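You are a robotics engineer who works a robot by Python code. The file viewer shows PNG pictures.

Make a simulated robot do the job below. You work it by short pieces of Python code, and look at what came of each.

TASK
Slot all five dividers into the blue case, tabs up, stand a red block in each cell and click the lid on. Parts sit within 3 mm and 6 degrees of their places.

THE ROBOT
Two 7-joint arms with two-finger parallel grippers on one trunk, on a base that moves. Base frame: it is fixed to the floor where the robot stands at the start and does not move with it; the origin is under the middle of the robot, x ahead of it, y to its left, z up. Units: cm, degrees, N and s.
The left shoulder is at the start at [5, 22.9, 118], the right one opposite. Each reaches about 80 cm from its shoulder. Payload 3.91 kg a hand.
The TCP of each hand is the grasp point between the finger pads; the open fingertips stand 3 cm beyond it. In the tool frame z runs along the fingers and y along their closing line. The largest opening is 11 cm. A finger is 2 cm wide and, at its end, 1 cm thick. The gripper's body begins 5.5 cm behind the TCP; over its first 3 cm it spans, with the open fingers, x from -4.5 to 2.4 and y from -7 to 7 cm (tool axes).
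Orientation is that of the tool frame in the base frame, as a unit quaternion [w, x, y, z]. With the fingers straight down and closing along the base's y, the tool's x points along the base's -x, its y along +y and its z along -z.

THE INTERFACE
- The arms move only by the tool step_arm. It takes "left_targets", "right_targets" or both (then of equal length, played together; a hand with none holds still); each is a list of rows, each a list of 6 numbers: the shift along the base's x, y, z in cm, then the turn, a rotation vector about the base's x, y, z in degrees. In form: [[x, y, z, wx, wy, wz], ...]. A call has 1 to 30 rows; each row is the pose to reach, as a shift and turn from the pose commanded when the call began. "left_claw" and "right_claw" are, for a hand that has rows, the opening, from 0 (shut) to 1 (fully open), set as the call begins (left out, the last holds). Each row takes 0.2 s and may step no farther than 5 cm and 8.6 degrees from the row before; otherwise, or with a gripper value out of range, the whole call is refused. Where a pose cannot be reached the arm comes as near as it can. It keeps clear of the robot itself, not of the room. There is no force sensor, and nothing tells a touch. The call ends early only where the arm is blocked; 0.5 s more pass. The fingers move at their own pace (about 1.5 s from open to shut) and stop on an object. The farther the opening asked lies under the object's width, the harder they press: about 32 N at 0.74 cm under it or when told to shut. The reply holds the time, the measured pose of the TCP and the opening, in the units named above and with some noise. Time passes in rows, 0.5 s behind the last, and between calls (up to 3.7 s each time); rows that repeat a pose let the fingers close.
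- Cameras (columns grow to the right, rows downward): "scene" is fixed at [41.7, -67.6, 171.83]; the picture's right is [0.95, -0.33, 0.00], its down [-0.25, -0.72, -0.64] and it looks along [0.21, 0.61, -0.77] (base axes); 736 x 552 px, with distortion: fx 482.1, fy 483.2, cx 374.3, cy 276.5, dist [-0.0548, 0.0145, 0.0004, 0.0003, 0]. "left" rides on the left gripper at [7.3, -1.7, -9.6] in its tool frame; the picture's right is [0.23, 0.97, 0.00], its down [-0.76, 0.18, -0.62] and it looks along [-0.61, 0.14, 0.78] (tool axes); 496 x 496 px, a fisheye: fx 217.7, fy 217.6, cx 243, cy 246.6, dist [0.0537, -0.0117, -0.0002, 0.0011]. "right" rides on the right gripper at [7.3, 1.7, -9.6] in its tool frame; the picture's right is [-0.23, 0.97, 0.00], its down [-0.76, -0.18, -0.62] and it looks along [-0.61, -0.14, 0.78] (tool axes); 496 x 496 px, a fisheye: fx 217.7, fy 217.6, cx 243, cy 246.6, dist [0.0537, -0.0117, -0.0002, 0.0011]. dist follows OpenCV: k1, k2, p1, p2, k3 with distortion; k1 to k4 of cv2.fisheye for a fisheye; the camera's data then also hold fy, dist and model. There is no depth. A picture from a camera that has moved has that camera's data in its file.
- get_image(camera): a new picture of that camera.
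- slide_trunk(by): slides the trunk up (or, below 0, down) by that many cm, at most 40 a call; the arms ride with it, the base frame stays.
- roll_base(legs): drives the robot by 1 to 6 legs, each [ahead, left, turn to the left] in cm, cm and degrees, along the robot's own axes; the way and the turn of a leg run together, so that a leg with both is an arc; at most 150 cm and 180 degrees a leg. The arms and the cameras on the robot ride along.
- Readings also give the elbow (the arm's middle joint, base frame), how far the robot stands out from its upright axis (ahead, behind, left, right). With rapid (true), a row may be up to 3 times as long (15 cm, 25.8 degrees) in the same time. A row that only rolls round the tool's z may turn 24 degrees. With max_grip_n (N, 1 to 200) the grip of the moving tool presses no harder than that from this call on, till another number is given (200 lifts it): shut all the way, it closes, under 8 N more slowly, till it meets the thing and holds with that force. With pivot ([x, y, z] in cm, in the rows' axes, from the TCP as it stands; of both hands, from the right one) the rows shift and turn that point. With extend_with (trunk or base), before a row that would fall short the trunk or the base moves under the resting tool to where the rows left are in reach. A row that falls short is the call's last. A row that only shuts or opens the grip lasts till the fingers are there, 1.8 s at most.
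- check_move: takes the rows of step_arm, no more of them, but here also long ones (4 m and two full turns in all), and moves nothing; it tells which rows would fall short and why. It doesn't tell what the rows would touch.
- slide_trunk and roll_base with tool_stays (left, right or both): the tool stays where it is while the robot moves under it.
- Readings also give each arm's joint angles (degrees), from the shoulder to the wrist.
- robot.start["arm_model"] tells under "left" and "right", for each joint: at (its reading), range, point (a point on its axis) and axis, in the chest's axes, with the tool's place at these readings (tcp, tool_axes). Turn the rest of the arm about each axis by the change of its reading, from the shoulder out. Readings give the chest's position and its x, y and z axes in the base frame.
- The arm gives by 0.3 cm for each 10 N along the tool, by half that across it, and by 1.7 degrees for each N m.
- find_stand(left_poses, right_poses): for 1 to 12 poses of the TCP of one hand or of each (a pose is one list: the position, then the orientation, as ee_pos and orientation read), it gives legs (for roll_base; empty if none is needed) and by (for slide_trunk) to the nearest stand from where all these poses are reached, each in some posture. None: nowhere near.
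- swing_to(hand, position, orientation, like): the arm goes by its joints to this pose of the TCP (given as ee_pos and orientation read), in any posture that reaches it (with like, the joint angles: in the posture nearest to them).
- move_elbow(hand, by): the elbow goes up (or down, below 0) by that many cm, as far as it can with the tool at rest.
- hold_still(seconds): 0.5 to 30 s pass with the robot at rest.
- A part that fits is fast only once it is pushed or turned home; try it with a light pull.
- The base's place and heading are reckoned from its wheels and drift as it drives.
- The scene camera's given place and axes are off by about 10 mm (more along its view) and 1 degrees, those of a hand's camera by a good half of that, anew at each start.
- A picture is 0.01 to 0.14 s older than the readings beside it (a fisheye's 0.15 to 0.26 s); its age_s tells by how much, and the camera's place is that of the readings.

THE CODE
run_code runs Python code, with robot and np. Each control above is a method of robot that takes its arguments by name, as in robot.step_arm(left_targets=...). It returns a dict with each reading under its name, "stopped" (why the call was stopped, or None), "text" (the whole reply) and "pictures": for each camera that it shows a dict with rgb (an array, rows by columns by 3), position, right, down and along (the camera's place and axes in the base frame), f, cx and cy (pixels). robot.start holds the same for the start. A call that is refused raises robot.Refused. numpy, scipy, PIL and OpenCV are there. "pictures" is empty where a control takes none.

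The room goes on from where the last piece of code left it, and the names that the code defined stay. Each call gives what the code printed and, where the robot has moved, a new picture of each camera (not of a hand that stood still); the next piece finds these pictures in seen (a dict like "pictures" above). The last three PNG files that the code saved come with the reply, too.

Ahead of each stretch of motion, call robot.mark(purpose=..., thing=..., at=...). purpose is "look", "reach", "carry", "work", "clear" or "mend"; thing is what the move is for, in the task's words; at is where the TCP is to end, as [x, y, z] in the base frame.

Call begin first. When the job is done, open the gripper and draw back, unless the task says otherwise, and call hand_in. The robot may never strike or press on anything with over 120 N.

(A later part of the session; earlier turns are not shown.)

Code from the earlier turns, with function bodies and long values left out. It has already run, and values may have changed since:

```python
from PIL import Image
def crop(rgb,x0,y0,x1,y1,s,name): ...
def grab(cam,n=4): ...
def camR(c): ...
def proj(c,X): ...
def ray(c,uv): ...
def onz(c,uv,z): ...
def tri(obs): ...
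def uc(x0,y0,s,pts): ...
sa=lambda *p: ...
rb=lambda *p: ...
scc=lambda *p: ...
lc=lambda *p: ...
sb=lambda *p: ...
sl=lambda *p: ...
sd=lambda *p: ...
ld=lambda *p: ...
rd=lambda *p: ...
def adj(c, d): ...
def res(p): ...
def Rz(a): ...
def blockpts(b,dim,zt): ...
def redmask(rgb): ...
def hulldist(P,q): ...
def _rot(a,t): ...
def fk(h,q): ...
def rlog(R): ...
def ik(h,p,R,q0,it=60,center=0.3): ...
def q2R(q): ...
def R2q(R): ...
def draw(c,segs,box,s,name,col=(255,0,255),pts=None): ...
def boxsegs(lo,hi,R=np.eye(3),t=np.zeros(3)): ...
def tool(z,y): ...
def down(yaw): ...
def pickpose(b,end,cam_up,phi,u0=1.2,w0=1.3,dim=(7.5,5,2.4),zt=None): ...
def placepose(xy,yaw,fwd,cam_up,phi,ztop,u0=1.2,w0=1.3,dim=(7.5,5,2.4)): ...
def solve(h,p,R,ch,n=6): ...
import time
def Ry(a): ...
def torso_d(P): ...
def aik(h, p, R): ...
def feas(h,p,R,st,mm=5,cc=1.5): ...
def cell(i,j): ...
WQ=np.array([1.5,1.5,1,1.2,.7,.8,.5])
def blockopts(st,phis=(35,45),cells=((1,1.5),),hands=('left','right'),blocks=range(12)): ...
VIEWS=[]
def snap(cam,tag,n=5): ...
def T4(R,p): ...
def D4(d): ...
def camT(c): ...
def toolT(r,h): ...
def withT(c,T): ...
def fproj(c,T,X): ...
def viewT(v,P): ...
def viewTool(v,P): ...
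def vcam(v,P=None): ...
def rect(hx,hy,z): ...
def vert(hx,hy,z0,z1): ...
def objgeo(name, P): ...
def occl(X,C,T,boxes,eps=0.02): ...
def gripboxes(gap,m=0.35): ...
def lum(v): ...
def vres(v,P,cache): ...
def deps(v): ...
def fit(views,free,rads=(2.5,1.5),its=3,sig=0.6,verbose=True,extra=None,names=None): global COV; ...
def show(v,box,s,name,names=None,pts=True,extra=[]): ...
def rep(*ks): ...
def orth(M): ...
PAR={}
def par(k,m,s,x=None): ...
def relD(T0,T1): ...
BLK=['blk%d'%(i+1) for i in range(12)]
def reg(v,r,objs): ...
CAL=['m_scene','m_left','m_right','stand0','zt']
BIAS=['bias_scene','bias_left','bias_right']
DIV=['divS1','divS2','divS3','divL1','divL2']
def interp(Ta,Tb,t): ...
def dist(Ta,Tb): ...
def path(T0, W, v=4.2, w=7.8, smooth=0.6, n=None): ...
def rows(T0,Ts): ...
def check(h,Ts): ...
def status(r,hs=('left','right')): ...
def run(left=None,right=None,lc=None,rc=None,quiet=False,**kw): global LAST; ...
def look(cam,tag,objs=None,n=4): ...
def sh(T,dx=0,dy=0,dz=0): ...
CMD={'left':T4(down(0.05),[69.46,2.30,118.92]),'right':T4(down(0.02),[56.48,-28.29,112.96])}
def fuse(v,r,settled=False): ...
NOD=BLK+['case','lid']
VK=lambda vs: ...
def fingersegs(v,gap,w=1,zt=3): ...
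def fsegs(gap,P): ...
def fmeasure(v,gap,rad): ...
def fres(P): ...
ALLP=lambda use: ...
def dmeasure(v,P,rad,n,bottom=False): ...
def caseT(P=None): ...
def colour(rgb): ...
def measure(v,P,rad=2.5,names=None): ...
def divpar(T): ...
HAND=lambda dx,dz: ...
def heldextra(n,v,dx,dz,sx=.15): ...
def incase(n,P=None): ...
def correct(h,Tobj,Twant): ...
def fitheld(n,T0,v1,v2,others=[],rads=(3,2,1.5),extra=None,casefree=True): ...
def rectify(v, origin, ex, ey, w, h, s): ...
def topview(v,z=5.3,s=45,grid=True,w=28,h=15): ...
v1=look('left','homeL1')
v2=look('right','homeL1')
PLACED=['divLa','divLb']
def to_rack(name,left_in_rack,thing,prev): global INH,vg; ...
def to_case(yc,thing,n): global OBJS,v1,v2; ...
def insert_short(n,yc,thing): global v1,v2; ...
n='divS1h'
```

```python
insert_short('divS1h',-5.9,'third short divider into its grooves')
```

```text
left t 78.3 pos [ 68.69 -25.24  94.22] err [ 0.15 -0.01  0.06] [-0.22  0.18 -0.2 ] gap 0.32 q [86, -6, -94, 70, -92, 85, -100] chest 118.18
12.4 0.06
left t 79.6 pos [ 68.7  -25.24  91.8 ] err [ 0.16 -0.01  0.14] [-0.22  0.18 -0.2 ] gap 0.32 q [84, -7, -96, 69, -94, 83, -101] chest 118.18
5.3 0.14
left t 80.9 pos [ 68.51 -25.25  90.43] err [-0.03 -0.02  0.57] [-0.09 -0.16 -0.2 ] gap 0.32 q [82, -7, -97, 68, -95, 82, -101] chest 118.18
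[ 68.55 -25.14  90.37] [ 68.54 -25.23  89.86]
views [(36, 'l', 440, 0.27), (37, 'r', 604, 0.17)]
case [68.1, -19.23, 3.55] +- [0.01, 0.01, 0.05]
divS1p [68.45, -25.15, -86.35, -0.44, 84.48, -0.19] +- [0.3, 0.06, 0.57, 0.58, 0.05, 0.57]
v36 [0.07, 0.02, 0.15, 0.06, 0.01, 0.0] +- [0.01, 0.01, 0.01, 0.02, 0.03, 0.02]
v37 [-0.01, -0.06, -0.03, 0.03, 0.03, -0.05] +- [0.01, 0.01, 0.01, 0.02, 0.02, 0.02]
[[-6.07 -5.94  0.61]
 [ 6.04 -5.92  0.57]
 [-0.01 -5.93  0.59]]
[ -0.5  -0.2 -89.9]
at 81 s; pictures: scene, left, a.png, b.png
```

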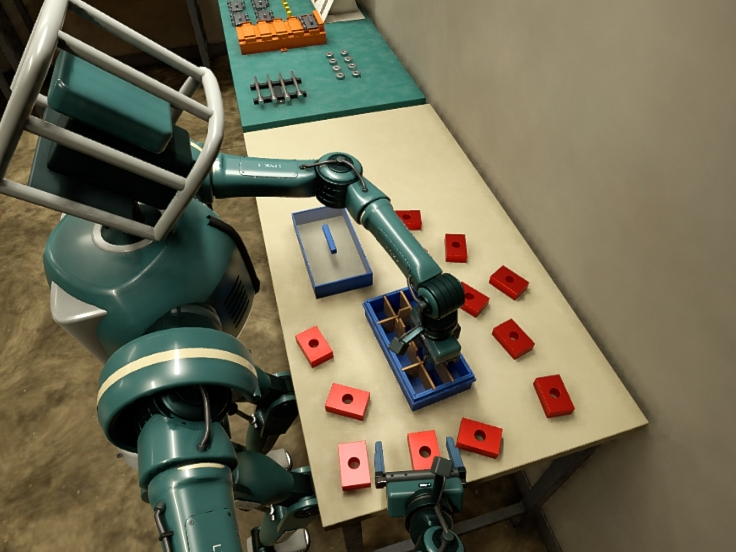

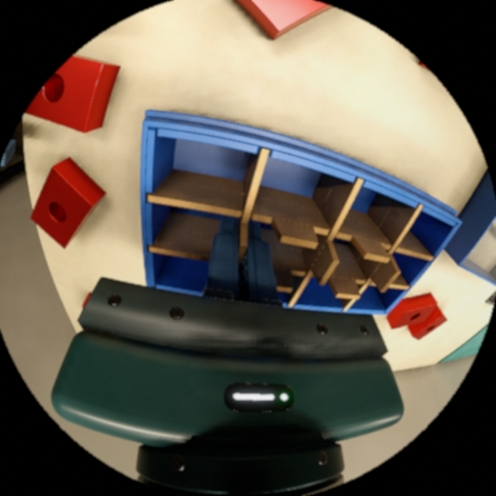

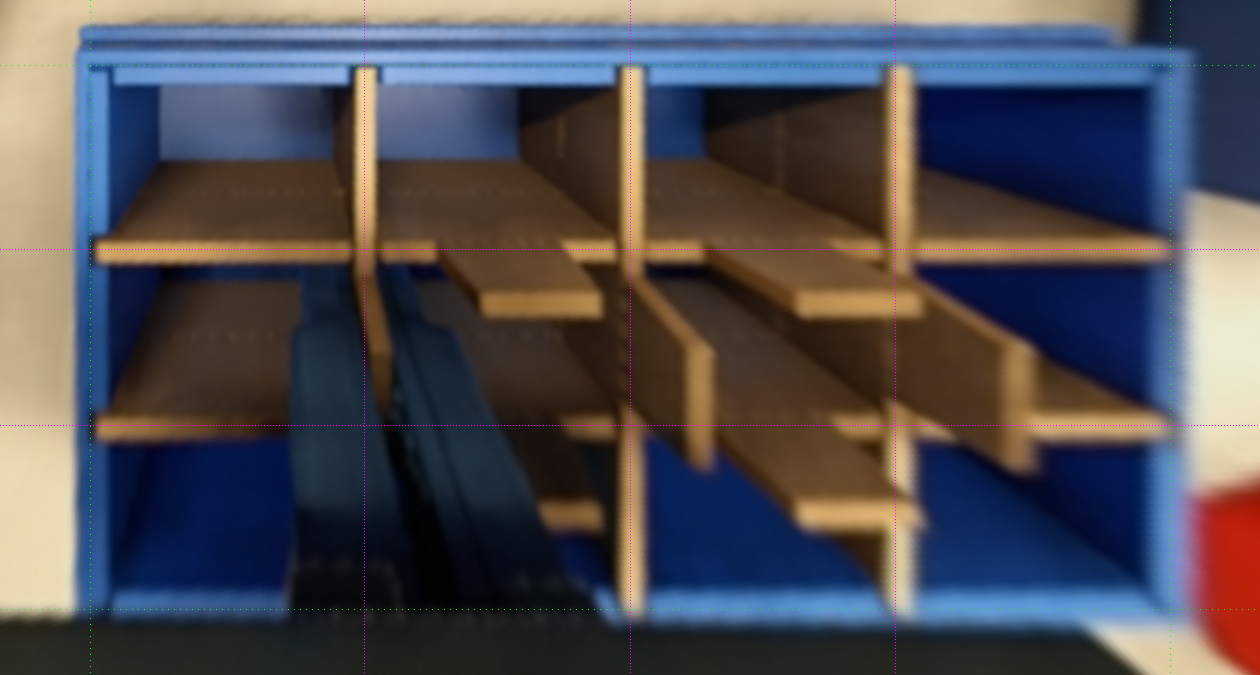

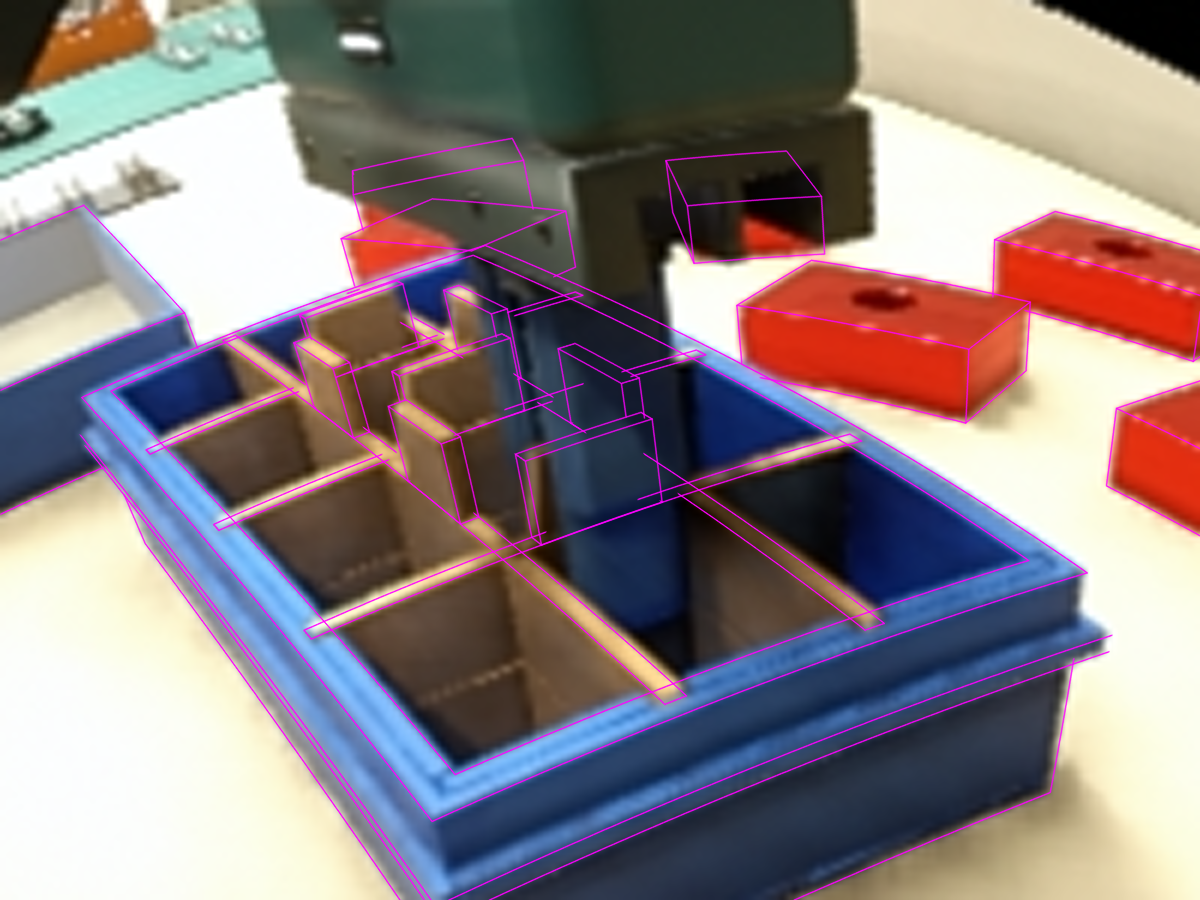

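```python
use=[v for v in VIEWS if v['id'] in(0,1,2,4,5,6,7,9,12,13,16,19,20,21,24,25,26,29,31,34,35,36)]
t0=time.time()
fit(use,ALLP(use),rads=(1.5,),its=2,extra=fres,names=NOD)
rep(*CAL,*BIAS,'case','cdim','bdim','ldim','lid','fdim'); print(np.array([PAR[k] for k in VK(use)])[:,:3].T); print(time.time()-t0)
ZT=PAR['zt'][0]; B=np.array([PAR[k] for k in BLK]); CASE=PAR['case'].copy(); print(B)
def cell(i,j): return CASE[:2]+(Rz(CASE[2])@[(i-1)*3.9,(j-1.5)*5.9,0])[:2]
st=(24.26,-14.05,0,118.2)
o=blockopts(st,phis=(35,45,55),cells=((0,1.5),(2,1.5)))
for i in range(12):
    print(i+1,B[i]); seenk=set()
    for L in o[i]:
        k=(L[1],L[3],L[4],L[5])
        if k in seenk: continue
        seenk.add(k); print('   ',L[:7],L[7].astype(int).tolist(),L[8].astype(int).tolist())
        if len(seenk)>=4: break
```

```text
views [(0, 's', 967, 0.13), (1, 'l', 356, 0.13), (2, 'r', 258, 0.2), (4, 'l', 718, 0.16), (5, 'r', 712, 0.19), (6, 'l', 181, 0.09), (7, 'r', 809, 0.18), (9, 'r', 829, 0.15), (12, 'l', 748, 0.13), (13, 'r', 732, 0.15), (16, 'l', 676, 0.17), (19, 'l', 676, 0.17), (20, 'r', 728, 0.14), (21, 'l', 527, 0.14), (24, 'l', 597, 0.13), (25, 'r', 684, 0.13), (26, 'l', 325, 0.14), (29, 'l', 642, 0.13), (31, 'l', 394, 0.12), (34, 'l', 645, 0.17), (35, 'r', 616, 0.14), (36, 'l', 434, 0.19)]
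m_scene [0.75, 0.2, 1.07, 0.34, 0.09, -0.08] +- [0.11, 0.11, 0.11, 0.06, 0.06, 0.04]
m_left [0.04, -0.3, -1.06, 0.35, 0.99, 0.18] +- [0.01, 0.02, 0.04, 0.02, 0.03, 0.03]
m_right [0.68, -0.42, 0.39, 0.29, -0.4, -0.38] +- [0.01, 0.02, 0.04, 0.02, 0.02, 0.03]
stand0 [0.37, 0.02, -0.07] +- [0.05, 0.07, 0.05]
zt [83.92] +- [0.03]
bias_scene [0.09] +- [0.03]
bias_left [0.44] +- [0.03]
bias_right [0.19] +- [0.02]
case [68.16, -19.26, 3.51] +- [0.01, 0.02, 0.04]
cdim [6.4, 12.34, 5.34, 6.84, 12.82, 3.72, 4.02, 5.65, 11.59, 0.38, 5.35, 3.95, 5.96] +- [0.01, 0.01, 0.01, 0.01, 0.02, 0.03, 0.02, 0.01, 0.01, 0.01, 0.01, 0.03, 0.01]
bdim [7.48, 4.99, 2.44] +- [0.01, 0.01, 0.01]
ldim [6.76, 12.68, 4.34, 0.6, 4.0, 1.5] +- [0.01, 0.03, 0.03, 0.6, 0.6, 0.6]
lid [58.92, 13.04, -0.86] +- [0.03, 0.04, 0.07]
fdim [0.95, 2.93, 0.02] +- [0.01, 0.04, 0.01]
[[-0.03  0.02 -0.12 -0.24  0.16  0.05 -0.09  0.08 -0.02  0.05  0.02 -0.01  0.    0.03  0.05  0.07  0.03  0.08  0.07 -0.01 -0.02]
 [ 0.01 -0.01  0.02  0.01 -0.03  0.12  0.05  0.02  0.02  0.03  0.03 -0.02  0.03  0.05 -0.03  0.03  0.03  0.08  0.04  0.02 -0.  ]
 [-0.04  0.03 -0.09  0.03  0.02 -0.06 -0.    0.02  0.01 -0.01  0.05  0.02  0.04 -0.13 -0.05  0.05 -0.05  0.   -0.02 -0.01  0.12]]
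13.429785013198853
[[ 48.35 -12.39 102.69]
 [ 51.36 -26.5  145.41]
 [ 48.87 -38.46  79.  ]
 [ 61.4  -40.67  79.03]
 [ 71.93 -41.2  143.65]
 [ 89.47 -38.46  80.49]
 [ 88.5  -24.16 101.44]
 [ 84.3  -11.62 120.68]
 [ 95.3  -10.2  115.44]
 [ 88.25   3.83  67.9 ]
 [ 77.16   6.63 112.16]
 [ 80.42  17.03 162.38]]
1 [ 48.35 -12.39 102.69]
    (66, 'right', 35, 0, 0, 1, (2, 1.5)) [95, 32, -131, 131, 63, -24, 4] [101, 16, -129, 122, 25, -80, -54]
    (66, 'right', 35, 1, 0, 1, (2, 1.5)) [95, 32, -131, 131, -117, 24, 4] [101, 16, -129, 122, -155, 80, -54]
    (69, 'left', 35, 0, 0, 1, (2, 1.5)) [77, -11, -108, 93, 94, -106, -150] [81, 2, -108, 105, 26, -96, -67]
    (69, 'left', 35, 1, 0, 1, (2, 1.5)) [77, -11, -108, 93, 94, -106, 30] [81, 2, -108, 105, 26, -96, 113]
2 [ 51.36 -26.5  145.41]
    (73, 'right', 55, 0, 0, 1, (2, 1.5)) [47, 46, -68, 95, 114, -93, -103] [61, 26, -76, 116, 33, -94, -104]
    (73, 'right', 55, 1, 0, 1, (2, 1.5)) [47, 46, -68, 95, 114, -93, 77] [61, 26, -76, 116, 33, -94, 76]
    (103, 'right', 55, 0, 0, 0, (0, 1.5)) [97, 35, -142, 95, 158, -64, -132] [106, 5, -133, 73, 147, -84, 40]
    (103, 'right', 55, 1, 0, 0, (0, 1.5)) [97, 35, -142, 95, -22, 64, -132] [106, 5, -133, 73, -33, 84, 40]
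3 [ 48.87 -38.46  79.  ]
    (59, 'right', 45, 0, 1, 1, (2, 1.5)) [82, 23, -120, 122, 84, -108, -154] [86, 26, -107, 120, 31, -82, -78]
    (59, 'right', 45, 1, 1, 1, (2, 1.5)) [82, 23, -120, 122, 84, -108, 26] [86, 26, -107, 120, 31, -82, 102]
    (61, 'left', 35, 0, 1, 1, (2, 1.5)) [93, -12, -121, 100, 73, -25, 22] [111, -15, -133, 105, 51, -74, -39]
    (61, 'left', 35, 1, 1, 1, (2, 1.5)) [93, -12, -121, 100, -107, 25, 22] [111, -15, -133, 105, -129, 74, -39]
4 [ 61.4  -40.67  79.03]
    (68, 'right', 45, 0, 1, 1, (2, 1.5)) [82, 26, -114, 100, -103, 110, -1] [81, 27, -102, 120, -151, 84, 98]
    (68, 'right', 45, 1, 1, 1, (2, 1.5)) [82, 26, -114, 100, 77, -110, -1] [81, 27, -102, 120, 29, -84, 98]
    (72, 'left', 45, 0, 1, 1, (2, 1.5)) [55, -3, -79, 75, 77, -53, -35] [71, 6, -92, 103, 26, -98, -83]
    (72, 'left', 45, 1, 1, 1, (2, 1.5)) [55, -3, -79, 75, 77, -53, 145] [71, 6, -92, 103, 26, -98, 97]
5 [ 71.93 -41.2  143.65]
    (74, 'right', 55, 0, 1, 1, (2, 1.5)) [95, 27, -142, 120, -149, 92, -29] [94, 25, -110, 116, -131, 74, 98]
    (74, 'right', 55, 1, 1, 1, (2, 1.5)) [95, 27, -142, 120, 31, -92, -29] [94, 25, -110, 116, 49, -74, 98]
    (86, 'left', 45, 0, 1, 0, (0, 1.5)) [70, -15, -103, 73, 29, -58, 74] [78, -7, -89, 42, 118, -109, 58]
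    (86, 'left', 45, 1, 1, 0, (0, 1.5)) [70, -15, -103, 73, 29, -58, -106] [78, -7, -89, 42, 118, -109, -122]
6 [ 89.47 -38.46  80.49]
7 [ 88.5  -24.16 101.44]
    (81, 'left', 45, 0, 1, 0, (0, 1.5)) [77, -3, -111, 26, 150, -48, -76] [90, -10, -120, 42, 148, -100, 49]
    (81, 'left', 45, 1, 1, 0, (0, 1.5)) [77, -3, -111, 26, -30, 48, -76] [90, -10, -120, 42, -32, 100, 49]
    (110, 'left', 55, 0, 1, 1, (2, 1.5)) [61, -2, -50, 27, 96, -57, -78] [67, 6, -82, 100, 33, -99, -92]
    (110, 'left', 55, 1, 1, 1, (2, 1.5)) [61, -2, -50, 27, 96, -57, 102] [67, 6, -82, 100, 33, -99, 88]
8 [ 84.3  -11.62 120.68]
    (83, 'left', 35, 0, 1, 1, (2, 1.5)) [51, 23, -55, 77, 64, -64, -21] [58, 5, -87, 105, 4, -102, -91]
    (83, 'left', 35, 1, 1, 1, (2, 1.5)) [51, 23, -55, 77, 64, -64, 159] [58, 5, -87, 105, 4, -102, 89]
    (106, 'left', 55, 0, 1, 0, (0, 1.5)) [61, 36, -83, 81, 96, -24, -34] [78, -2, -86, 57, 109, -103, 65]
    (106, 'left', 55, 1, 1, 0, (0, 1.5)) [61, 36, -83, 81, -84, 24, -34] [78, -2, -86, 57, -71, 103, 65]
9 [ 95.3  -10.2  115.44]
10 [88.25  3.83 67.9 ]
    (59, 'left', 45, 0, 0, 0, (0, 1.5)) [78, -5, -112, 36, 59, -88, 119] [78, -7, -89, 42, 118, -109, 58]
    (59, 'left', 45, 1, 0, 0, (0, 1.5)) [78, -5, -112, 36, 59, -88, -61] [78, -7, -89, 42, 118, -109, -122]
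    (84, 'right', 55, 0, 0, 0, (2, 1.5)) [67, -4, -85, 35, 116, -31, -57] [85, 0, -98, 39, 113, -109, 37]
    (84, 'right', 55, 1, 0, 0, (2, 1.5)) [67, -4, -85, 35, -64, 31, -57] [85, 0, -98, 39, -67, 109, 37]
11 [ 77.16   6.63 112.16]
    (61, 'left', 45, 0, 0, 0, (0, 1.5)) [76, -7, -108, 23, 73, -108, 144] [78, -7, -89, 42, 118, -109, 58]
    (61, 'left', 45, 1, 0, 0, (0, 1.5)) [76, -7, -108, 23, 73, -108, -36] [78, -7, -89, 42, 118, -109, -122]
    (104, 'left', 35, 1, 0, 1, (2, 1.5)) [73, 5, -87, 44, 60, -110, -30] [66, 5, -94, 105, 11, -101, 98]
    (106, 'left', 35, 0, 0, 1, (2, 1.5)) [75, 5, -92, 44, -115, 108, -29] [78, 3, -104, 105, -158, 98, 109]
12 [ 80.42  17.03 162.38]
    (122, 'left', 35, 0, 1, 1, (2, 1.5)) [83, 67, -109, 101, 61, -34, 33] [85, 1, -111, 105, 29, -94, -63]
    (122, 'left', 35, 1, 1, 1, (2, 1.5)) [83, 67, -109, 101, -119, 34, 33] [85, 1, -111, 105, -151, 94, -63]
    (160, 'left', 55, 0, 1, 0, (0, 1.5)) [98, 65, -142, 105, 154, 21, -58] [98, -7, -124, 57, 148, -86, 52]
    (160, 'left', 55, 1, 1, 0, (0, 1.5)) [98, 65, -142, 105, -26, -21, -58] [98, -7, -124, 57, -32, 86, 52]
at 81 s; pictures: none, as the robot has not moved
```

```python
def best_margin(h,p,R,st,cc=2):
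    Rb=Rz(st[2]); s=aik(h,Rb.T@(p-np.array([st[0],st[1],st[3]])),Rb.T@R)
    if s is None: return None
    Q,m,cl,E=s; ok=(m>3)&(cl>cc)&(E[:,2]+st[3]>ZT+18)&(Q[:,2]<20)
    return (Q[ok],m[ok]) if ok.any() else None
def opts2(st,phis=(35,45,55),cols=(0,1,2),js=(1.5,),blocks=range(12),hands=('left','right')):
    PL={}
    for h in hands:
        for phi in phis:
            for cu in(0,1):
                for fw in(0,1):
                    for i in cols:
                        for j in js: PL[h,phi,cu,fw,i,j]=best_margin(h,*placepose(cell(i,j),CASE[2],fw,cu,phi,ZT+9.3),st)
    out={}
    for b in blocks:
        for h in hands:
            for phi in phis:
                for cu in(0,1):
                    if phi>47 and not cu: continue
                    for end in(0,1):
                        a=best_margin(h,*pickpose(B[b],end,cu,phi),st)
                        if a is None: continue
                        for fw in(0,1):
                            for i in cols:
                                for j in js:
                                    c=PL[h,phi,cu,fw,i,j]
                                    if c is None: continue
                                    D=np.linalg.norm((a[0][:,None]-c[0][None])*WQ,axis=2); mm=np.minimum(a[1][:,None],c[1][None])
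                                    cost=D+600/np.minimum(mm,30)+60*(a[0][:,5][:,None]*c[0][:,5][None]<0); k=np.unravel_index(cost.argmin(),cost.shape)
                                    out.setdefault((b,i,j),[]).append((round(cost.min()),h,phi,cu,end,fw,round(mm[k]),a[0][k[0]].round().astype(int).tolist(),c[0][k[1]].round().astype(int).tolist()))
    for k in out: out[k].sort(key=lambda x:x[0])
    return out
from scipy.optimize import linear_sum_assignment
t0=time.time(); ST={}
for hd in(-30,-15,0,15,30):
    xmax=28-abs(hd+3)*.22
    for bx in(xmax,xmax-6,xmax-12):
        for by in(-44,-34,-24,-14,-4,6):
            for cz in(118,):
                st=(round(bx),by,hd,cz); o=opts2(st,phis=(38,50)); M=np.full((12,3),400.)
                for (b,i,j),L in o.items(): M[b,i]=min(400,L[0][0])
                ST[st]=M
print(time.time()-t0)
def score(Ms):
    M=np.repeat(np.min(Ms,0),4,axis=1); r,c=linear_sum_assignment(M); return M[r,c].sum(),M[r,c].astype(int).tolist(),(c//4).tolist()
R1_=sorted([(score([M]),st) for st,M in ST.items()],key=lambda x:x[0][0])
for x in R1_[:10]: print(x)
ks=list(ST); R2_=sorted([(score([ST[a],ST[b]]),a,b) for i,a in enumerate(ks) for b in ks[:i]],key=lambda x:x[0][0])
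for x in R2_[:10]: print(x)
st=(24.26,-14.05,0,118.2); o=opts2(st,phis=(38,50)); M0=np.full((12,3),400.)
for (b,i,j),L in o.items(): M0[b,i]=min(400,L[0][0])
print(M0.T); 
for x in sorted([(score([M0,M]),st) for st,M in ST.items()],key=lambda x:x[0][0])[:8]: print(x)
```

```text
25.864105463027954
((np.float64(1333.0), [102, 99, 92, 100, 112, 133, 108, 123, 115, 92, 106, 151], [1, 2, 1, 2, 1, 0, 0, 2, 0, 0, 1, 2]), (27, -24, 0, 118))
((np.float64(1404.0), [126, 105, 99, 105, 112, 133, 114, 116, 120, 93, 121, 160], [1, 2, 1, 1, 2, 0, 0, 2, 0, 0, 1, 2]), (27, -14, 0, 118))
((np.float64(1442.0), [116, 123, 112, 110, 120, 139, 115, 122, 130, 102, 101, 152], [2, 1, 2, 0, 2, 2, 1, 0, 0, 1, 1, 0]), (27, -34, 0, 118))
((np.float64(1471.0), [135, 127, 167, 105, 127, 126, 102, 126, 116, 93, 97, 150], [1, 2, 2, 0, 1, 2, 0, 2, 1, 1, 0, 0]), (22, -24, -30, 118))
((np.float64(1530.0), [82, 108, 94, 98, 96, 400, 100, 124, 110, 91, 102, 125], [1, 2, 2, 2, 1, 1, 0, 2, 0, 0, 0, 1]), (22, -4, -30, 118))
((np.float64(1560.0), [145, 126, 195, 111, 130, 133, 121, 121, 130, 99, 105, 144], [1, 1, 2, 0, 0, 1, 2, 0, 2, 1, 2, 0]), (25, -34, -15, 118))
((np.float64(1572.0), [83, 97, 86, 96, 96, 400, 113, 113, 120, 94, 127, 147], [1, 1, 2, 2, 1, 1, 0, 2, 0, 0, 0, 2]), (19, -14, -15, 118))
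((np.float64(1580.0), [92, 92, 94, 97, 101, 400, 101, 119, 108, 91, 100, 185], [1, 2, 2, 2, 1, 1, 0, 2, 0, 1, 0, 0]), (25, -14, -15, 118))
((np.float64(1597.0), [159, 135, 175, 120, 138, 135, 121, 125, 131, 109, 105, 144], [0, 2, 1, 0, 0, 2, 1, 1, 1, 2, 2, 0]), (22, -34, -30, 118))
((np.float64(1603.0), [88, 103, 103, 101, 106, 400, 97, 127, 105, 93, 99, 181], [1, 2, 2, 0, 1, 2, 0, 1, 0, 1, 0, 2]), (22, -14, -30, 118))
((np.float64(1200.0), [84, 89, 82, 92, 98, 124, 102, 110, 110, 92, 97, 120], [1, 2, 1, 2, 1, 1, 0, 2, 0, 0, 0, 2]), (15, -24, 0, 118), (22, -24, -30, 118))
((np.float64(1216.0), [81, 100, 84, 95, 95, 124, 102, 107, 110, 92, 97, 129], [1, 2, 1, 2, 1, 1, 0, 2, 0, 0, 0, 2]), (13, -14, -15, 118), (22, -24, -30, 118))
((np.float64(1219.0), [85, 93, 84, 105, 97, 124, 102, 103, 110, 93, 97, 126], [1, 2, 2, 0, 1, 1, 0, 2, 0, 1, 0, 2]), (15, -14, 0, 118), (22, -24, -30, 118))
((np.float64(1221.0), [82, 97, 77, 99, 94, 119, 100, 124, 110, 92, 102, 125], [1, 2, 1, 0, 2, 2, 0, 2, 0, 1, 0, 1]), (15, -44, 30, 118), (22, -4, -30, 118))
((np.float64(1224.0), [92, 92, 84, 97, 101, 128, 101, 107, 108, 91, 100, 123], [1, 2, 1, 2, 1, 0, 0, 2, 0, 1, 0, 2]), (24, -24, 15, 118), (25, -14, -15, 118))
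((np.float64(1226.0), [82, 105, 81, 98, 96, 128, 100, 107, 110, 92, 102, 125], [1, 2, 2, 2, 1, 0, 0, 2, 0, 1, 0, 1]), (24, -24, 15, 118), (22, -4, -30, 118))
((np.float64(1226.0), [82, 95, 80, 91, 96, 130, 100, 124, 110, 91, 102, 125], [1, 2, 1, 2, 1, 2, 0, 2, 0, 0, 0, 1]), (18, -34, 15, 118), (22, -4, -30, 118))
((np.float64(1227.0), [88, 95, 80, 91, 106, 130, 97, 121, 105, 93, 99, 122], [1, 2, 1, 2, 1, 2, 0, 0, 0, 1, 0, 2]), (18, -34, 15, 118), (22, -14, -30, 118))
((np.float64(1229.0), [88, 96, 81, 93, 104, 124, 102, 112, 110, 92, 97, 130], [1, 1, 2, 2, 1, 1, 0, 2, 0, 0, 0, 2]), (21, -24, 0, 118), (22, -24, -30, 118))
((np.float64(1229.0), [84, 89, 82, 92, 98, 133, 108, 110, 115, 92, 106, 120], [1, 2, 1, 2, 1, 0, 0, 2, 0, 0, 1, 2]), (15, -24, 0, 118), (27, -24, 0, 118))
[[129. 134. 100. 112. 133. 400. 121. 129. 400. 106. 158. 180.]
 [111. 110.  94. 104. 111. 400. 147. 119. 400. 122. 149. 158.]
 [109.  97.  89.  99. 107. 400. 139. 111. 400. 147. 141. 149.]]
((np.float64(1294.0), [111, 97, 89, 99, 111, 124, 102, 111, 110, 93, 97, 150], [1, 2, 2, 2, 1, 1, 0, 2, 0, 1, 0, 0]), (22, -24, -30, 118))
((np.float64(1315.0), [102, 97, 92, 99, 111, 133, 108, 111, 115, 92, 106, 149], [1, 2, 1, 2, 1, 0, 0, 2, 0, 0, 1, 2]), (27, -24, 0, 118))
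((np.float64(1329.0), [111, 97, 89, 99, 111, 133, 111, 111, 126, 96, 101, 144], [1, 2, 2, 2, 1, 1, 0, 2, 1, 0, 0, 0]), (25, -34, -15, 118))
((np.float64(1345.0), [111, 97, 89, 99, 111, 132, 117, 111, 131, 99, 104, 144], [1, 2, 2, 2, 1, 1, 0, 2, 1, 0, 0, 0]), (22, -34, -30, 118))
((np.float64(1352.0), [111, 97, 94, 98, 111, 133, 114, 111, 120, 93, 121, 149], [1, 2, 1, 2, 1, 0, 0, 2, 0, 0, 1, 2]), (27, -14, 0, 118))
((np.float64(1353.0), [111, 97, 89, 104, 111, 139, 111, 111, 130, 97, 101, 152], [1, 2, 2, 1, 1, 2, 0, 2, 0, 0, 1, 0]), (27, -34, 0, 118))
((np.float64(1394.0), [111, 97, 89, 104, 111, 122, 117, 111, 152, 106, 125, 149], [1, 2, 2, 1, 1, 0, 0, 2, 1, 0, 0, 2]), (21, -4, 30, 118))
((np.float64(1427.0), [111, 97, 94, 104, 111, 144, 121, 111, 147, 106, 132, 149], [1, 2, 1, 1, 1, 0, 0, 2, 2, 0, 0, 2]), (24, 6, 15, 118))
at 81 s; pictures: none, as the robot has not moved
```

```python
cS=vcam(VIEWS[0]); cR0=vcam(VIEWS[2]); cRw=vcam(VIEWS[35])
print('table edge',onz(cS,[(323,526.5),(300,400),(280,290)],ZT))
print('leg foot',onz(cR0,[(200,146),(205,146)],0))
s=grab('scene',3); crop(s['rgb'],170,340,400,552,4,'a.png'); crop(VIEWS[2]['rgb'],130,130,250,220,8,'b.png'); crop(VIEWS[35]['rgb'],0,130,150,360,4,'c.png')
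for z in(80,75,70,60): print(z,onz(cS,[(341,530),(361,525),(347,551),(364,551)],z).round(1).tolist())
for z in(45,50,55): print('knee',z,onz(cS,[(310,480),(312,510),(280,530)],z).round(1).tolist())
for st in[(26,-14,0,118),(27,-15,0,118),(27,-16,0,118),(28,-15,0,118),(28,-16,0,118),(27,-15,0,114),(28,-15,0,114),(28,-16,0,122),(27,-14,-8,118),(27,-12,8,118),(26,-10,-12,118)]:
    o=opts2(st,phis=(33,42,50)); M=np.full((12,3),400.)
    for (b,i,j),L in o.items(): M[b,i]=min(400,L[0][0])
    print(st,score([M]),score([M,M0])[0])
```

```text
table edge [[ 41.04 -46.15  83.92]
 [ 42.78 -22.68  83.92]
 [ 44.76   5.66  83.92]]
leg foot [[ 44.63 -42.04   0.  ]
 [ 45.4  -39.33   0.  ]]
80 [[43.8, -46.7, 80.0], [47.3, -47.1, 80.0], [43.8, -50.2, 80.0], [46.5, -51.1, 80.0]]
75 [[43.8, -45.6, 75.0], [47.5, -46.0, 75.0], [43.9, -49.3, 75.0], [46.7, -50.2, 75.0]]
70 [[43.9, -44.5, 70.0], [47.8, -44.9, 70.0], [43.9, -48.3, 70.0], [46.9, -49.4, 70.0]]
60 [[44.0, -42.2, 60.0], [48.3, -42.6, 60.0], [44.1, -46.4, 60.0], [47.4, -47.6, 60.0]]
knee 45 [[40.1, -25.0, 45.0], [38.8, -32.2, 45.0], [30.4, -34.1, 45.0]]
knee 50 [[40.2, -26.7, 50.0], [38.9, -33.6, 50.0], [30.8, -35.5, 50.0]]
knee 55 [[40.3, -28.4, 55.0], [39.1, -35.0, 55.0], [31.3, -36.8, 55.0]]
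(26, -14, 0, 118) (np.float64(1405.0), [119, 102, 96, 104, 111, 155, 115, 114, 121, 108, 104, 156], [1, 2, 1, 1, 2, 0, 0, 2, 0, 1, 0, 2]) 1375.0
(27, -15, 0, 118) (np.float64(1367.0), [124, 104, 97, 104, 111, 130, 111, 115, 117, 99, 98, 157], [1, 2, 1, 1, 2, 0, 0, 2, 0, 1, 0, 2]) 1325.0
(27, -16, 0, 118) (np.float64(1345.0), [113, 103, 95, 103, 116, 132, 109, 114, 115, 91, 99, 155], [2, 2, 1, 1, 1, 1, 0, 2, 0, 0, 0, 2]) 1315.0
(28, -15, 0, 118) (np.float64(1371.0), [118, 107, 98, 105, 115, 131, 109, 125, 115, 89, 98, 161], [2, 2, 1, 1, 2, 1, 0, 1, 0, 0, 0, 2]) 1312.0
(28, -16, 0, 118) (np.float64(1355.0), [115, 106, 98, 103, 120, 130, 107, 116, 113, 89, 99, 159], [2, 2, 1, 1, 1, 1, 0, 2, 0, 0, 0, 2]) 1307.0
(27, -15, 0, 114) (np.float64(1372.0), [117, 106, 96, 101, 127, 133, 110, 113, 117, 91, 104, 157], [2, 2, 1, 1, 1, 1, 0, 2, 0, 0, 0, 2]) 1323.0
(28, -15, 0, 114) (np.float64(1438.0), [172, 110, 99, 101, 126, 130, 109, 122, 116, 90, 102, 161], [2, 2, 1, 1, 2, 1, 0, 1, 0, 0, 0, 2]) 1315.0
(28, -16, 0, 122) (np.float64(1342.0), [112, 103, 98, 99, 113, 127, 108, 118, 114, 95, 96, 159], [1, 2, 1, 2, 1, 0, 0, 2, 0, 1, 0, 2]) 1312.0
(27, -14, -8, 118) (np.float64(1596.0), [108, 96, 97, 95, 109, 400, 101, 117, 109, 88, 100, 176], [1, 2, 1, 2, 1, 1, 0, 2, 0, 0, 0, 2]) 1560.0
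(27, -12, 8, 118) (np.float64(1782.0), [169, 131, 109, 120, 126, 114, 113, 119, 400, 105, 115, 161], [2, 0, 1, 2, 0, 0, 0, 2, 1, 1, 1, 2]) 1617.0
(26, -10, -12, 118) (np.float64(1535.0), [102, 95, 99, 96, 100, 400, 102, 119, 111, 92, 101, 118], [1, 2, 1, 2, 2, 1, 0, 2, 0, 1, 0, 0]) 1522.0
at 81 s; pictures: a.png, b.png, c.png
```

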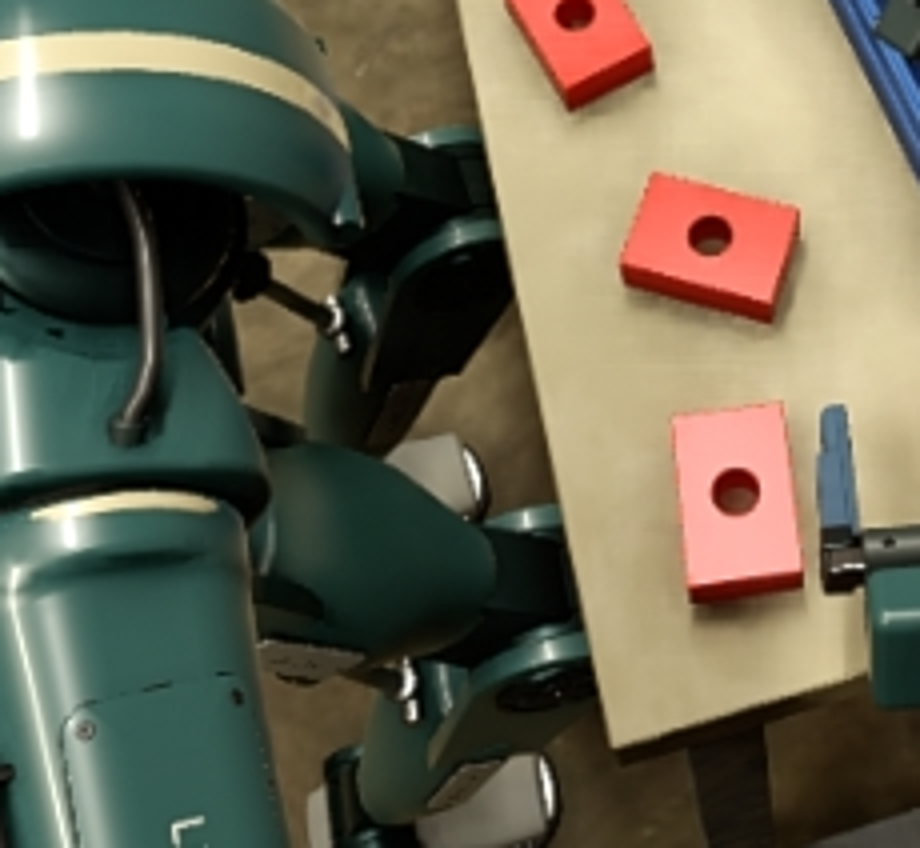

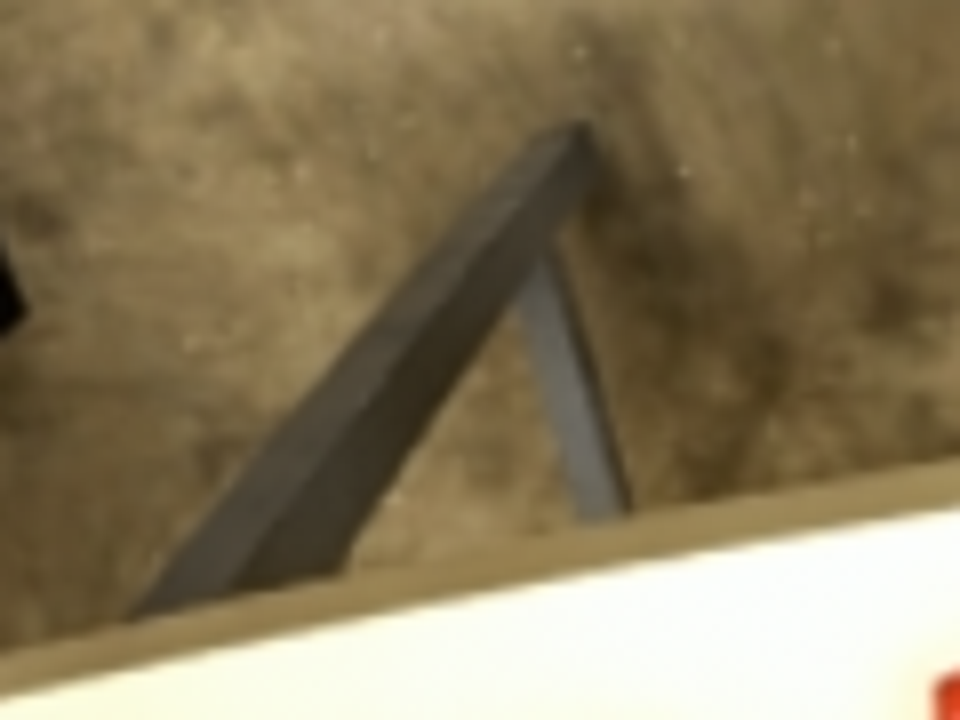

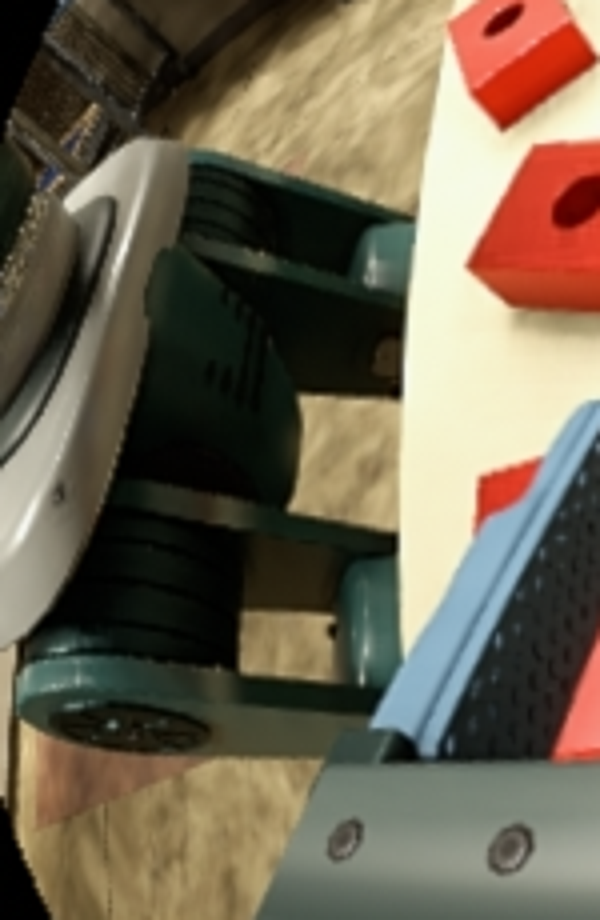

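```python
BDIM=(7.5,5.0,2.42); FLOOR=0.4; DEPTH=1.55
def grip_uw(phi):
    # finger tip centre in the block: u0 from its top end, w0 from its upper face; deepest corner DEPTH from the top end
    ph=np.radians(phi); u0=DEPTH-0.95*np.cos(ph); w0=min(BDIM[2]-.3-.95*np.sin(ph), 1.2+u0/np.tan(ph)*.45); return u0,w0
def pickT(b,end,cu,phi):
    u0,w0=grip_uw(phi); p,R=pickpose(b,end,cu,phi,u0,w0,BDIM,ZT); return T4(R,p+R[:,2]*0.07)
def placeT(i,j,fw,cu,phi,drop):
    u0,w0=grip_uw(phi); p,R=placepose(cell(i,j),CASE[2],fw,cu,phi,ZT+FLOOR+BDIM[0]+drop,u0,w0,BDIM); return T4(R,p+R[:,2]*0.07)
def boxpts(lo,hi,d=.5):
    g=[np.linspace(a,b,max(2,int(np.ceil((b-a)/d))+1)) for a,b in zip(lo,hi)]; X=np.stack(np.meshgrid(*g,indexing='ij'),-1).reshape(-1,3)
    return X[((X==lo)|(X==hi)).sum(1)>=1]
def fingerpts(gap):
    g=gap/2; P=np.vstack([boxpts([-.97,g,.4],[.97,g+1,2.95],.3),boxpts([-1.05,g,-2],[1.05,g+1.7,.7],.4),boxpts([-1.2,g,-5.5],[1.2,g+2.1,-2],.6)]); return np.vstack([P,P*[1,-1,1]])
def bodypts(h):
    cy=-1.7 if h=='left' else 1.7
    return np.vstack([boxpts([-2.5,-7,-10.5],[2.4,7,-5.5],1),boxpts([-4.5,-4,-11],[0,4,-7],1),boxpts([-4.5,-4.5,-24],[4.5,4.5,-10.5],1.5),boxpts([6.3,cy-2,-13.5],[8.6,cy+2,-9],1),boxpts([8,cy-2,-14],[10.6,cy+2,-10.5],1)])
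def sdf(P,T,lo,hi):
    q=(P-T[:3,3])@T[:3,:3]; c=(np.array(lo)+hi)/2; d=np.abs(q-c)-(np.array(hi)-lo)/2
    return (np.linalg.norm(np.maximum(d,0),axis=1)+np.minimum(d.max(1),0)).min()
def world(ontable,filled,lid=True):
    W=[]; C=caseT()
    for k in ontable: W.append(('blk%d'%(k+1),T4(Rz(B[k][2]),[B[k][0],B[k][1],ZT]),[-3.75,-2.5,0],[3.75,2.5,2.42]))
    W.append(('case',C,[-6.85,-12.85,0],[6.85,12.85,4.05])); W.append(('rim',C,[-6.4,-12.4,0],[6.4,12.4,5.42]))
    for x in(-1.95,1.95):
        for y in(-2.95,2.95): W.append(('tab',C,[x-.25,y-1.4,0],[x+.25,y+1.4,7.25]))
    for y in(-5.9,0,5.9): W.append(('tab',C,[-1.4,y-.25,0],[1.4,y+.25,7.3]))
    for i,j in filled: x,y=(i-1)*3.9,(j-1.5)*5.9; W.append(('cell%d%d'%(i,j),C,[x-1.35,y-2.65,0],[x+1.35,y+2.65,7.92]))
    if lid:
        L=PAR['lid']; Tl=T4(Rz(L[2]),[L[0],L[1],ZT]); W+=[('lid',Tl,[-6.8,-12.75,0],[6.8,12.75,4.35]),('handle',Tl,[-.7,-4.3,0],[.7,4.3,6])]
    W.append(('rack',T4(Rz(-2.7),[63,45.9,ZT]),[-11,-5,0],[11,5,2.2]))
    return W
def clearance(T,P,W,table=True):
    X=P@T[:3,:3].T+T[:3,3]; d=[(sdf(X,*w[1:]),w[0]) for w in W]
    if table: d.append((X[:,2].min()-ZT,'table'))
    return min(d)
BP={h:bodypts(h) for h in('left','right')}; FP_open=fingerpts(7.0)
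for phi in(35,40,45,50,55): print(phi,np.round(grip_uw(phi),2),[round(clearance(pickT(B[5],0,cu,phi),BP['right'],[])[0],1) for cu in(0,1)])
PK={}
for b in range(12):
    W=world([k for k in range(12) if k!=b],[])
    for end in(0,1):
        for cu in(0,1):
            for phi in(35,42,48,54):
                T=pickT(B[b],end,cu,phi); PK[b,end,cu,phi]=min(clearance(T,BP['left'],W),clearance(T,BP['right'],W),clearance(T,FP_open,W,False))
    print(b+1,[[(round(PK[b,end,cu,phi][0],1),PK[b,end,cu,phi][1]) for phi in(42,54)] for end in(0,1) for cu in(1,)])
```

```text
35 [0.77 1.58] [np.float64(5.7), np.float64(6.3)]
40 [0.82 1.51] [np.float64(4.4), np.float64(5.6)]
45 [0.88 1.45] [np.float64(3.0), np.float64(4.8)]
50 [0.94 1.39] [np.float64(1.5), np.float64(4.0)]
55 [1.01 1.34] [np.float64(0.1), np.float64(3.1)]
1 [[(np.float64(2.9), 'blk2'), (np.float64(0.8), 'blk2')], [(np.float64(1.6), 'lid'), (np.float64(0.2), 'lid')]]
2 [[(np.float64(-0.1), 'rim'), (np.float64(-1.4), 'rim')], [(np.float64(2.2), 'blk1'), (np.float64(1.4), 'blk1')]]
3 [[(np.float64(5.1), 'blk4'), (np.float64(3.3), 'table')], [(np.float64(2.1), 'blk2'), (np.float64(0.8), 'blk2')]]
4 [[(np.float64(3.3), 'blk5'), (np.float64(3.3), 'table')], [(np.float64(-0.1), 'rim'), (np.float64(-2.2), 'rim')]]
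5 [[(np.float64(3.7), 'blk6'), (np.float64(2.1), 'blk6')], [(np.float64(-0.1), 'rim'), (np.float64(-1.4), 'rim')]]
6 [[(np.float64(5.3), 'table'), (np.float64(3.3), 'table')], [(np.float64(2.8), 'blk7'), (np.float64(0.8), 'blk7')]]
7 [[(np.float64(2.9), 'blk6'), (np.float64(0.8), 'blk6')], [(np.float64(2.3), 'blk8'), (np.float64(0.8), 'blk8')]]
8 [[(np.float64(2.0), 'blk7'), (np.float64(0.8), 'blk7')], [(np.float64(0.3), 'rim'), (np.float64(0.2), 'rim')]]
9 [[(np.float64(3.5), 'blk7'), (np.float64(3.2), 'blk7')], [(np.float64(2.9), 'blk10'), (np.float64(0.8), 'blk10')]]
10 [[(np.float64(2.2), 'blk11'), (np.float64(0.8), 'blk8')], [(np.float64(3.0), 'blk12'), (np.float64(2.2), 'blk12')]]
11 [[(np.float64(1.0), 'blk10'), (np.float64(0.5), 'blk10')], [(np.float64(0.6), 'blk12'), (np.float64(0.1), 'blk12')]]
12 [[(np.float64(2.6), 'blk10'), (np.float64(1.6), 'blk10')], [(np.float64(1.5), 'lid'), (np.float64(-0.2), 'lid')]]
at 81 s; pictures: none, as the robot has not moved
```

```python
def sols(h,T,st,br,cc=2):
    s=best_margin(h,T[:3,3],T[:3,:3],st,cc)
    if s is None: return None
    k=s[0][:,5]*br>0
    return (s[0][k],s[1][k]) if k.any() else None
def chain(SS):
    # least joint travel through sets of postures, with a charge for small margins
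    cost=400/np.minimum(SS[0][1],30)/len(SS)*2; back=[]
    for a,b in zip(SS[:-1],SS[1:]):
        D=cost[:,None]+np.linalg.norm((a[0][:,None]-b[0][None])*WQ,axis=2); back.append(D.argmin(0)); cost=D.min(0)+400/np.minimum(b[1],30)/len(SS)*2
    k=cost.argmin(); ks=[k]
    for bk in back[::-1]: ks.append(bk[ks[-1]])
    ks=ks[::-1]; return cost.min(),[s[0][k] for s,k in zip(SS,ks)],min(s[1].max() for s in SS)
def alloptions(st,blocks,phis=(35,42,48,54)):
    PL={}; O={}
    for h in('left','right'):
      for br in(1,-1):
        for phi in phis:
          for cu in(0,1):
            if phi>45 and not cu: continue
            pk={}
            for b in blocks:
                for end in(0,1):
                    if PK[b,end,cu,phi][0]<.55: continue
                    T=pickT(B[b],end,cu,phi); a=[sols(h,T,st,br),sols(h,sh(T,dz=7),st,br)]
                    if all(x is not None for x in a): pk[b,end]=a
            if not pk: continue
            for fw in(0,1):
              for i in range(3):
                for j in range(4):
                    c=[sols(h,placeT(i,j,fw,cu,phi,d),st,br) for d in(8.3,1)]
                    if any(x is None for x in c): continue
                    for (b,end),a in pk.items():
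                        cost,qs,m=chain(a+c); O.setdefault((b,i,j),[]).append((round(cost+200/m),h,br,phi,cu,end,fw,round(m),qs))
    for k in O: O[k].sort(key=lambda x:x[0])
    return O
t0=time.time(); STA=(24.26,-14.05,0,118.2); STB=(27.5,-15.5,0,118.2)
OA=alloptions(STA,range(12)); OB=alloptions(STB,range(12)); print(time.time()-t0)
def mat(O):
    M=np.full((12,12),999.)
    for (b,i,j),L in O.items(): M[b,i*4+j]=L[0][0]
    return M
for O in(OA,OB): print(mat(O).astype(int))
M=np.minimum(mat(OA),mat(OB)); r,c=linear_sum_assignment(M)
for b,k in zip(r,c):
    key=(b,k//4,k%4); O=OA if mat(OA)[b,k]<=mat(OB)[b,k] else OB; L=O[key][0]; print(b+1,key[1:],'A' if O is OA else 'B',L[:8],L[8][0].round().astype(int).tolist(),L[8][2].round().astype(int).tolist())
```

```text
6.160517930984497
[[219 215 198 201 187 184 187 195 172 176 183 195]
 [270 273 305 999 999 193 168 169 165 155 152 160]
 [183 151 146 157 172 144 139 150 165 139 135 141]
 [269 274 247 201 183 163 169 166 165 154 157 159]
 [256 254 279 999 999 263 225 212 242 222 206 201]
 [999 999 999 999 999 999 999 999 999 999 999 999]
 [205 185 169 169 191 180 176 171 182 170 178 184]
 [999 999 252 197 201 173 165 174 181 160 153 157]
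 [999 999 999 999 999 999 999 999 999 999 999 999]
 [186 176 161 163 183 177 176 173 196 191 189 179]
 [999 216 180 180 227 202 187 189 210 192 177 172]
 [279 232 225 225 257 219 201 197 242 207 190 181]]
[[259 265 274 291 263 243 240 247 229 228 233 245]
 [218 223 238 276 300 322 999 999 213 176 166 174]
 [186 159 166 164 172 150 148 153 162 143 141 151]
 [216 210 176 170 188 241 238 209 163 151 157 165]
 [192 189 192 206 206 210 215 211 221 217 195 191]
 [180 178 183 194 185 186 192 205 201 207 197 192]
 [197 162 151 151 179 170 158 156 167 160 165 162]
 [999 227 184 168 218 999 272 214 191 169 160 172]
 [210 171 158 155 192 181 165 161 180 170 173 168]
 [174 144 140 144 172 156 147 149 175 173 158 154]
 [248 167 157 157 220 192 173 167 203 189 188 186]
 [298 259 234 217 269 234 218 233 251 220 203 203]]
1 (np.int64(2), np.int64(0)) A (172, 'right', 1, 54, 1, 0, 1, 10) [65, 51, -107, 126, -85, 24, -51] [89, 46, -92, 125, -127, 80, -101]
2 (np.int64(2), np.int64(1)) A (155, 'right', -1, 35, 0, 0, 1, 14) [66, 51, -90, 110, 105, -77, -92] [73, 35, -86, 130, 20, -92, -93]
3 (np.int64(1), np.int64(2)) A (139, 'left', 1, 48, 1, 1, 1, 27) [70, 4, -107, 103, -120, 29, 8] [103, 7, -106, 116, -123, 89, -64]
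4 (np.int64(1), np.int64(1)) A (163, 'left', 1, 35, 1, 1, 1, 16) [71, -6, -96, 73, -92, 48, -26] [97, -6, -106, 108, -137, 99, -60]
5 (np.int64(0), np.int64(0)) B (192, 'right', 1, 42, 1, 0, 0, 16) [86, 32, -126, 46, -36, 93, -143] [107, 19, -126, 79, -34, 101, 41]
6 (np.int64(1), np.int64(0)) B (185, 'right', 1, 48, 1, 0, 0, 15) [78, 31, -118, 30, -12, 70, -107] [106, 17, -125, 71, -37, 101, 39]
7 (np.int64(1), np.int64(3)) B (156, 'left', 1, 48, 1, 1, 0, 19) [79, 10, -109, 50, -35, 36, -71] [104, 11, -119, 69, -33, 97, 51]
8 (np.int64(2), np.int64(2)) A (153, 'left', -1, 35, 0, 1, 1, 25) [81, 29, -104, 77, 95, -36, -15] [102, 5, -112, 114, 42, -91, -60]
9 (np.int64(0), np.int64(3)) B (155, 'left', 1, 42, 1, 1, 0, 21) [80, 19, -110, 45, -38, 40, -65] [101, 14, -115, 76, -33, 97, 56]
10 (np.int64(0), np.int64(1)) B (144, 'left', 1, 54, 1, 0, 0, 20) [83, -4, -127, 51, -116, 91, 132] [95, -1, -100, 66, -48, 96, 69]
11 (np.int64(0), np.int64(2)) B (157, 'left', 1, 42, 0, 0, 0, 13) [88, 2, -130, 52, -80, 97, -21] [99, 4, -115, 67, -30, 98, -122]
12 (np.int64(2), np.int64(3)) A (181, 'left', -1, 35, 0, 1, 1, 21) [82, 67, -109, 102, 60, -33, 34] [98, 18, -110, 123, 35, -93, -64]
at 81 s; pictures: none, as the robot has not moved
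```

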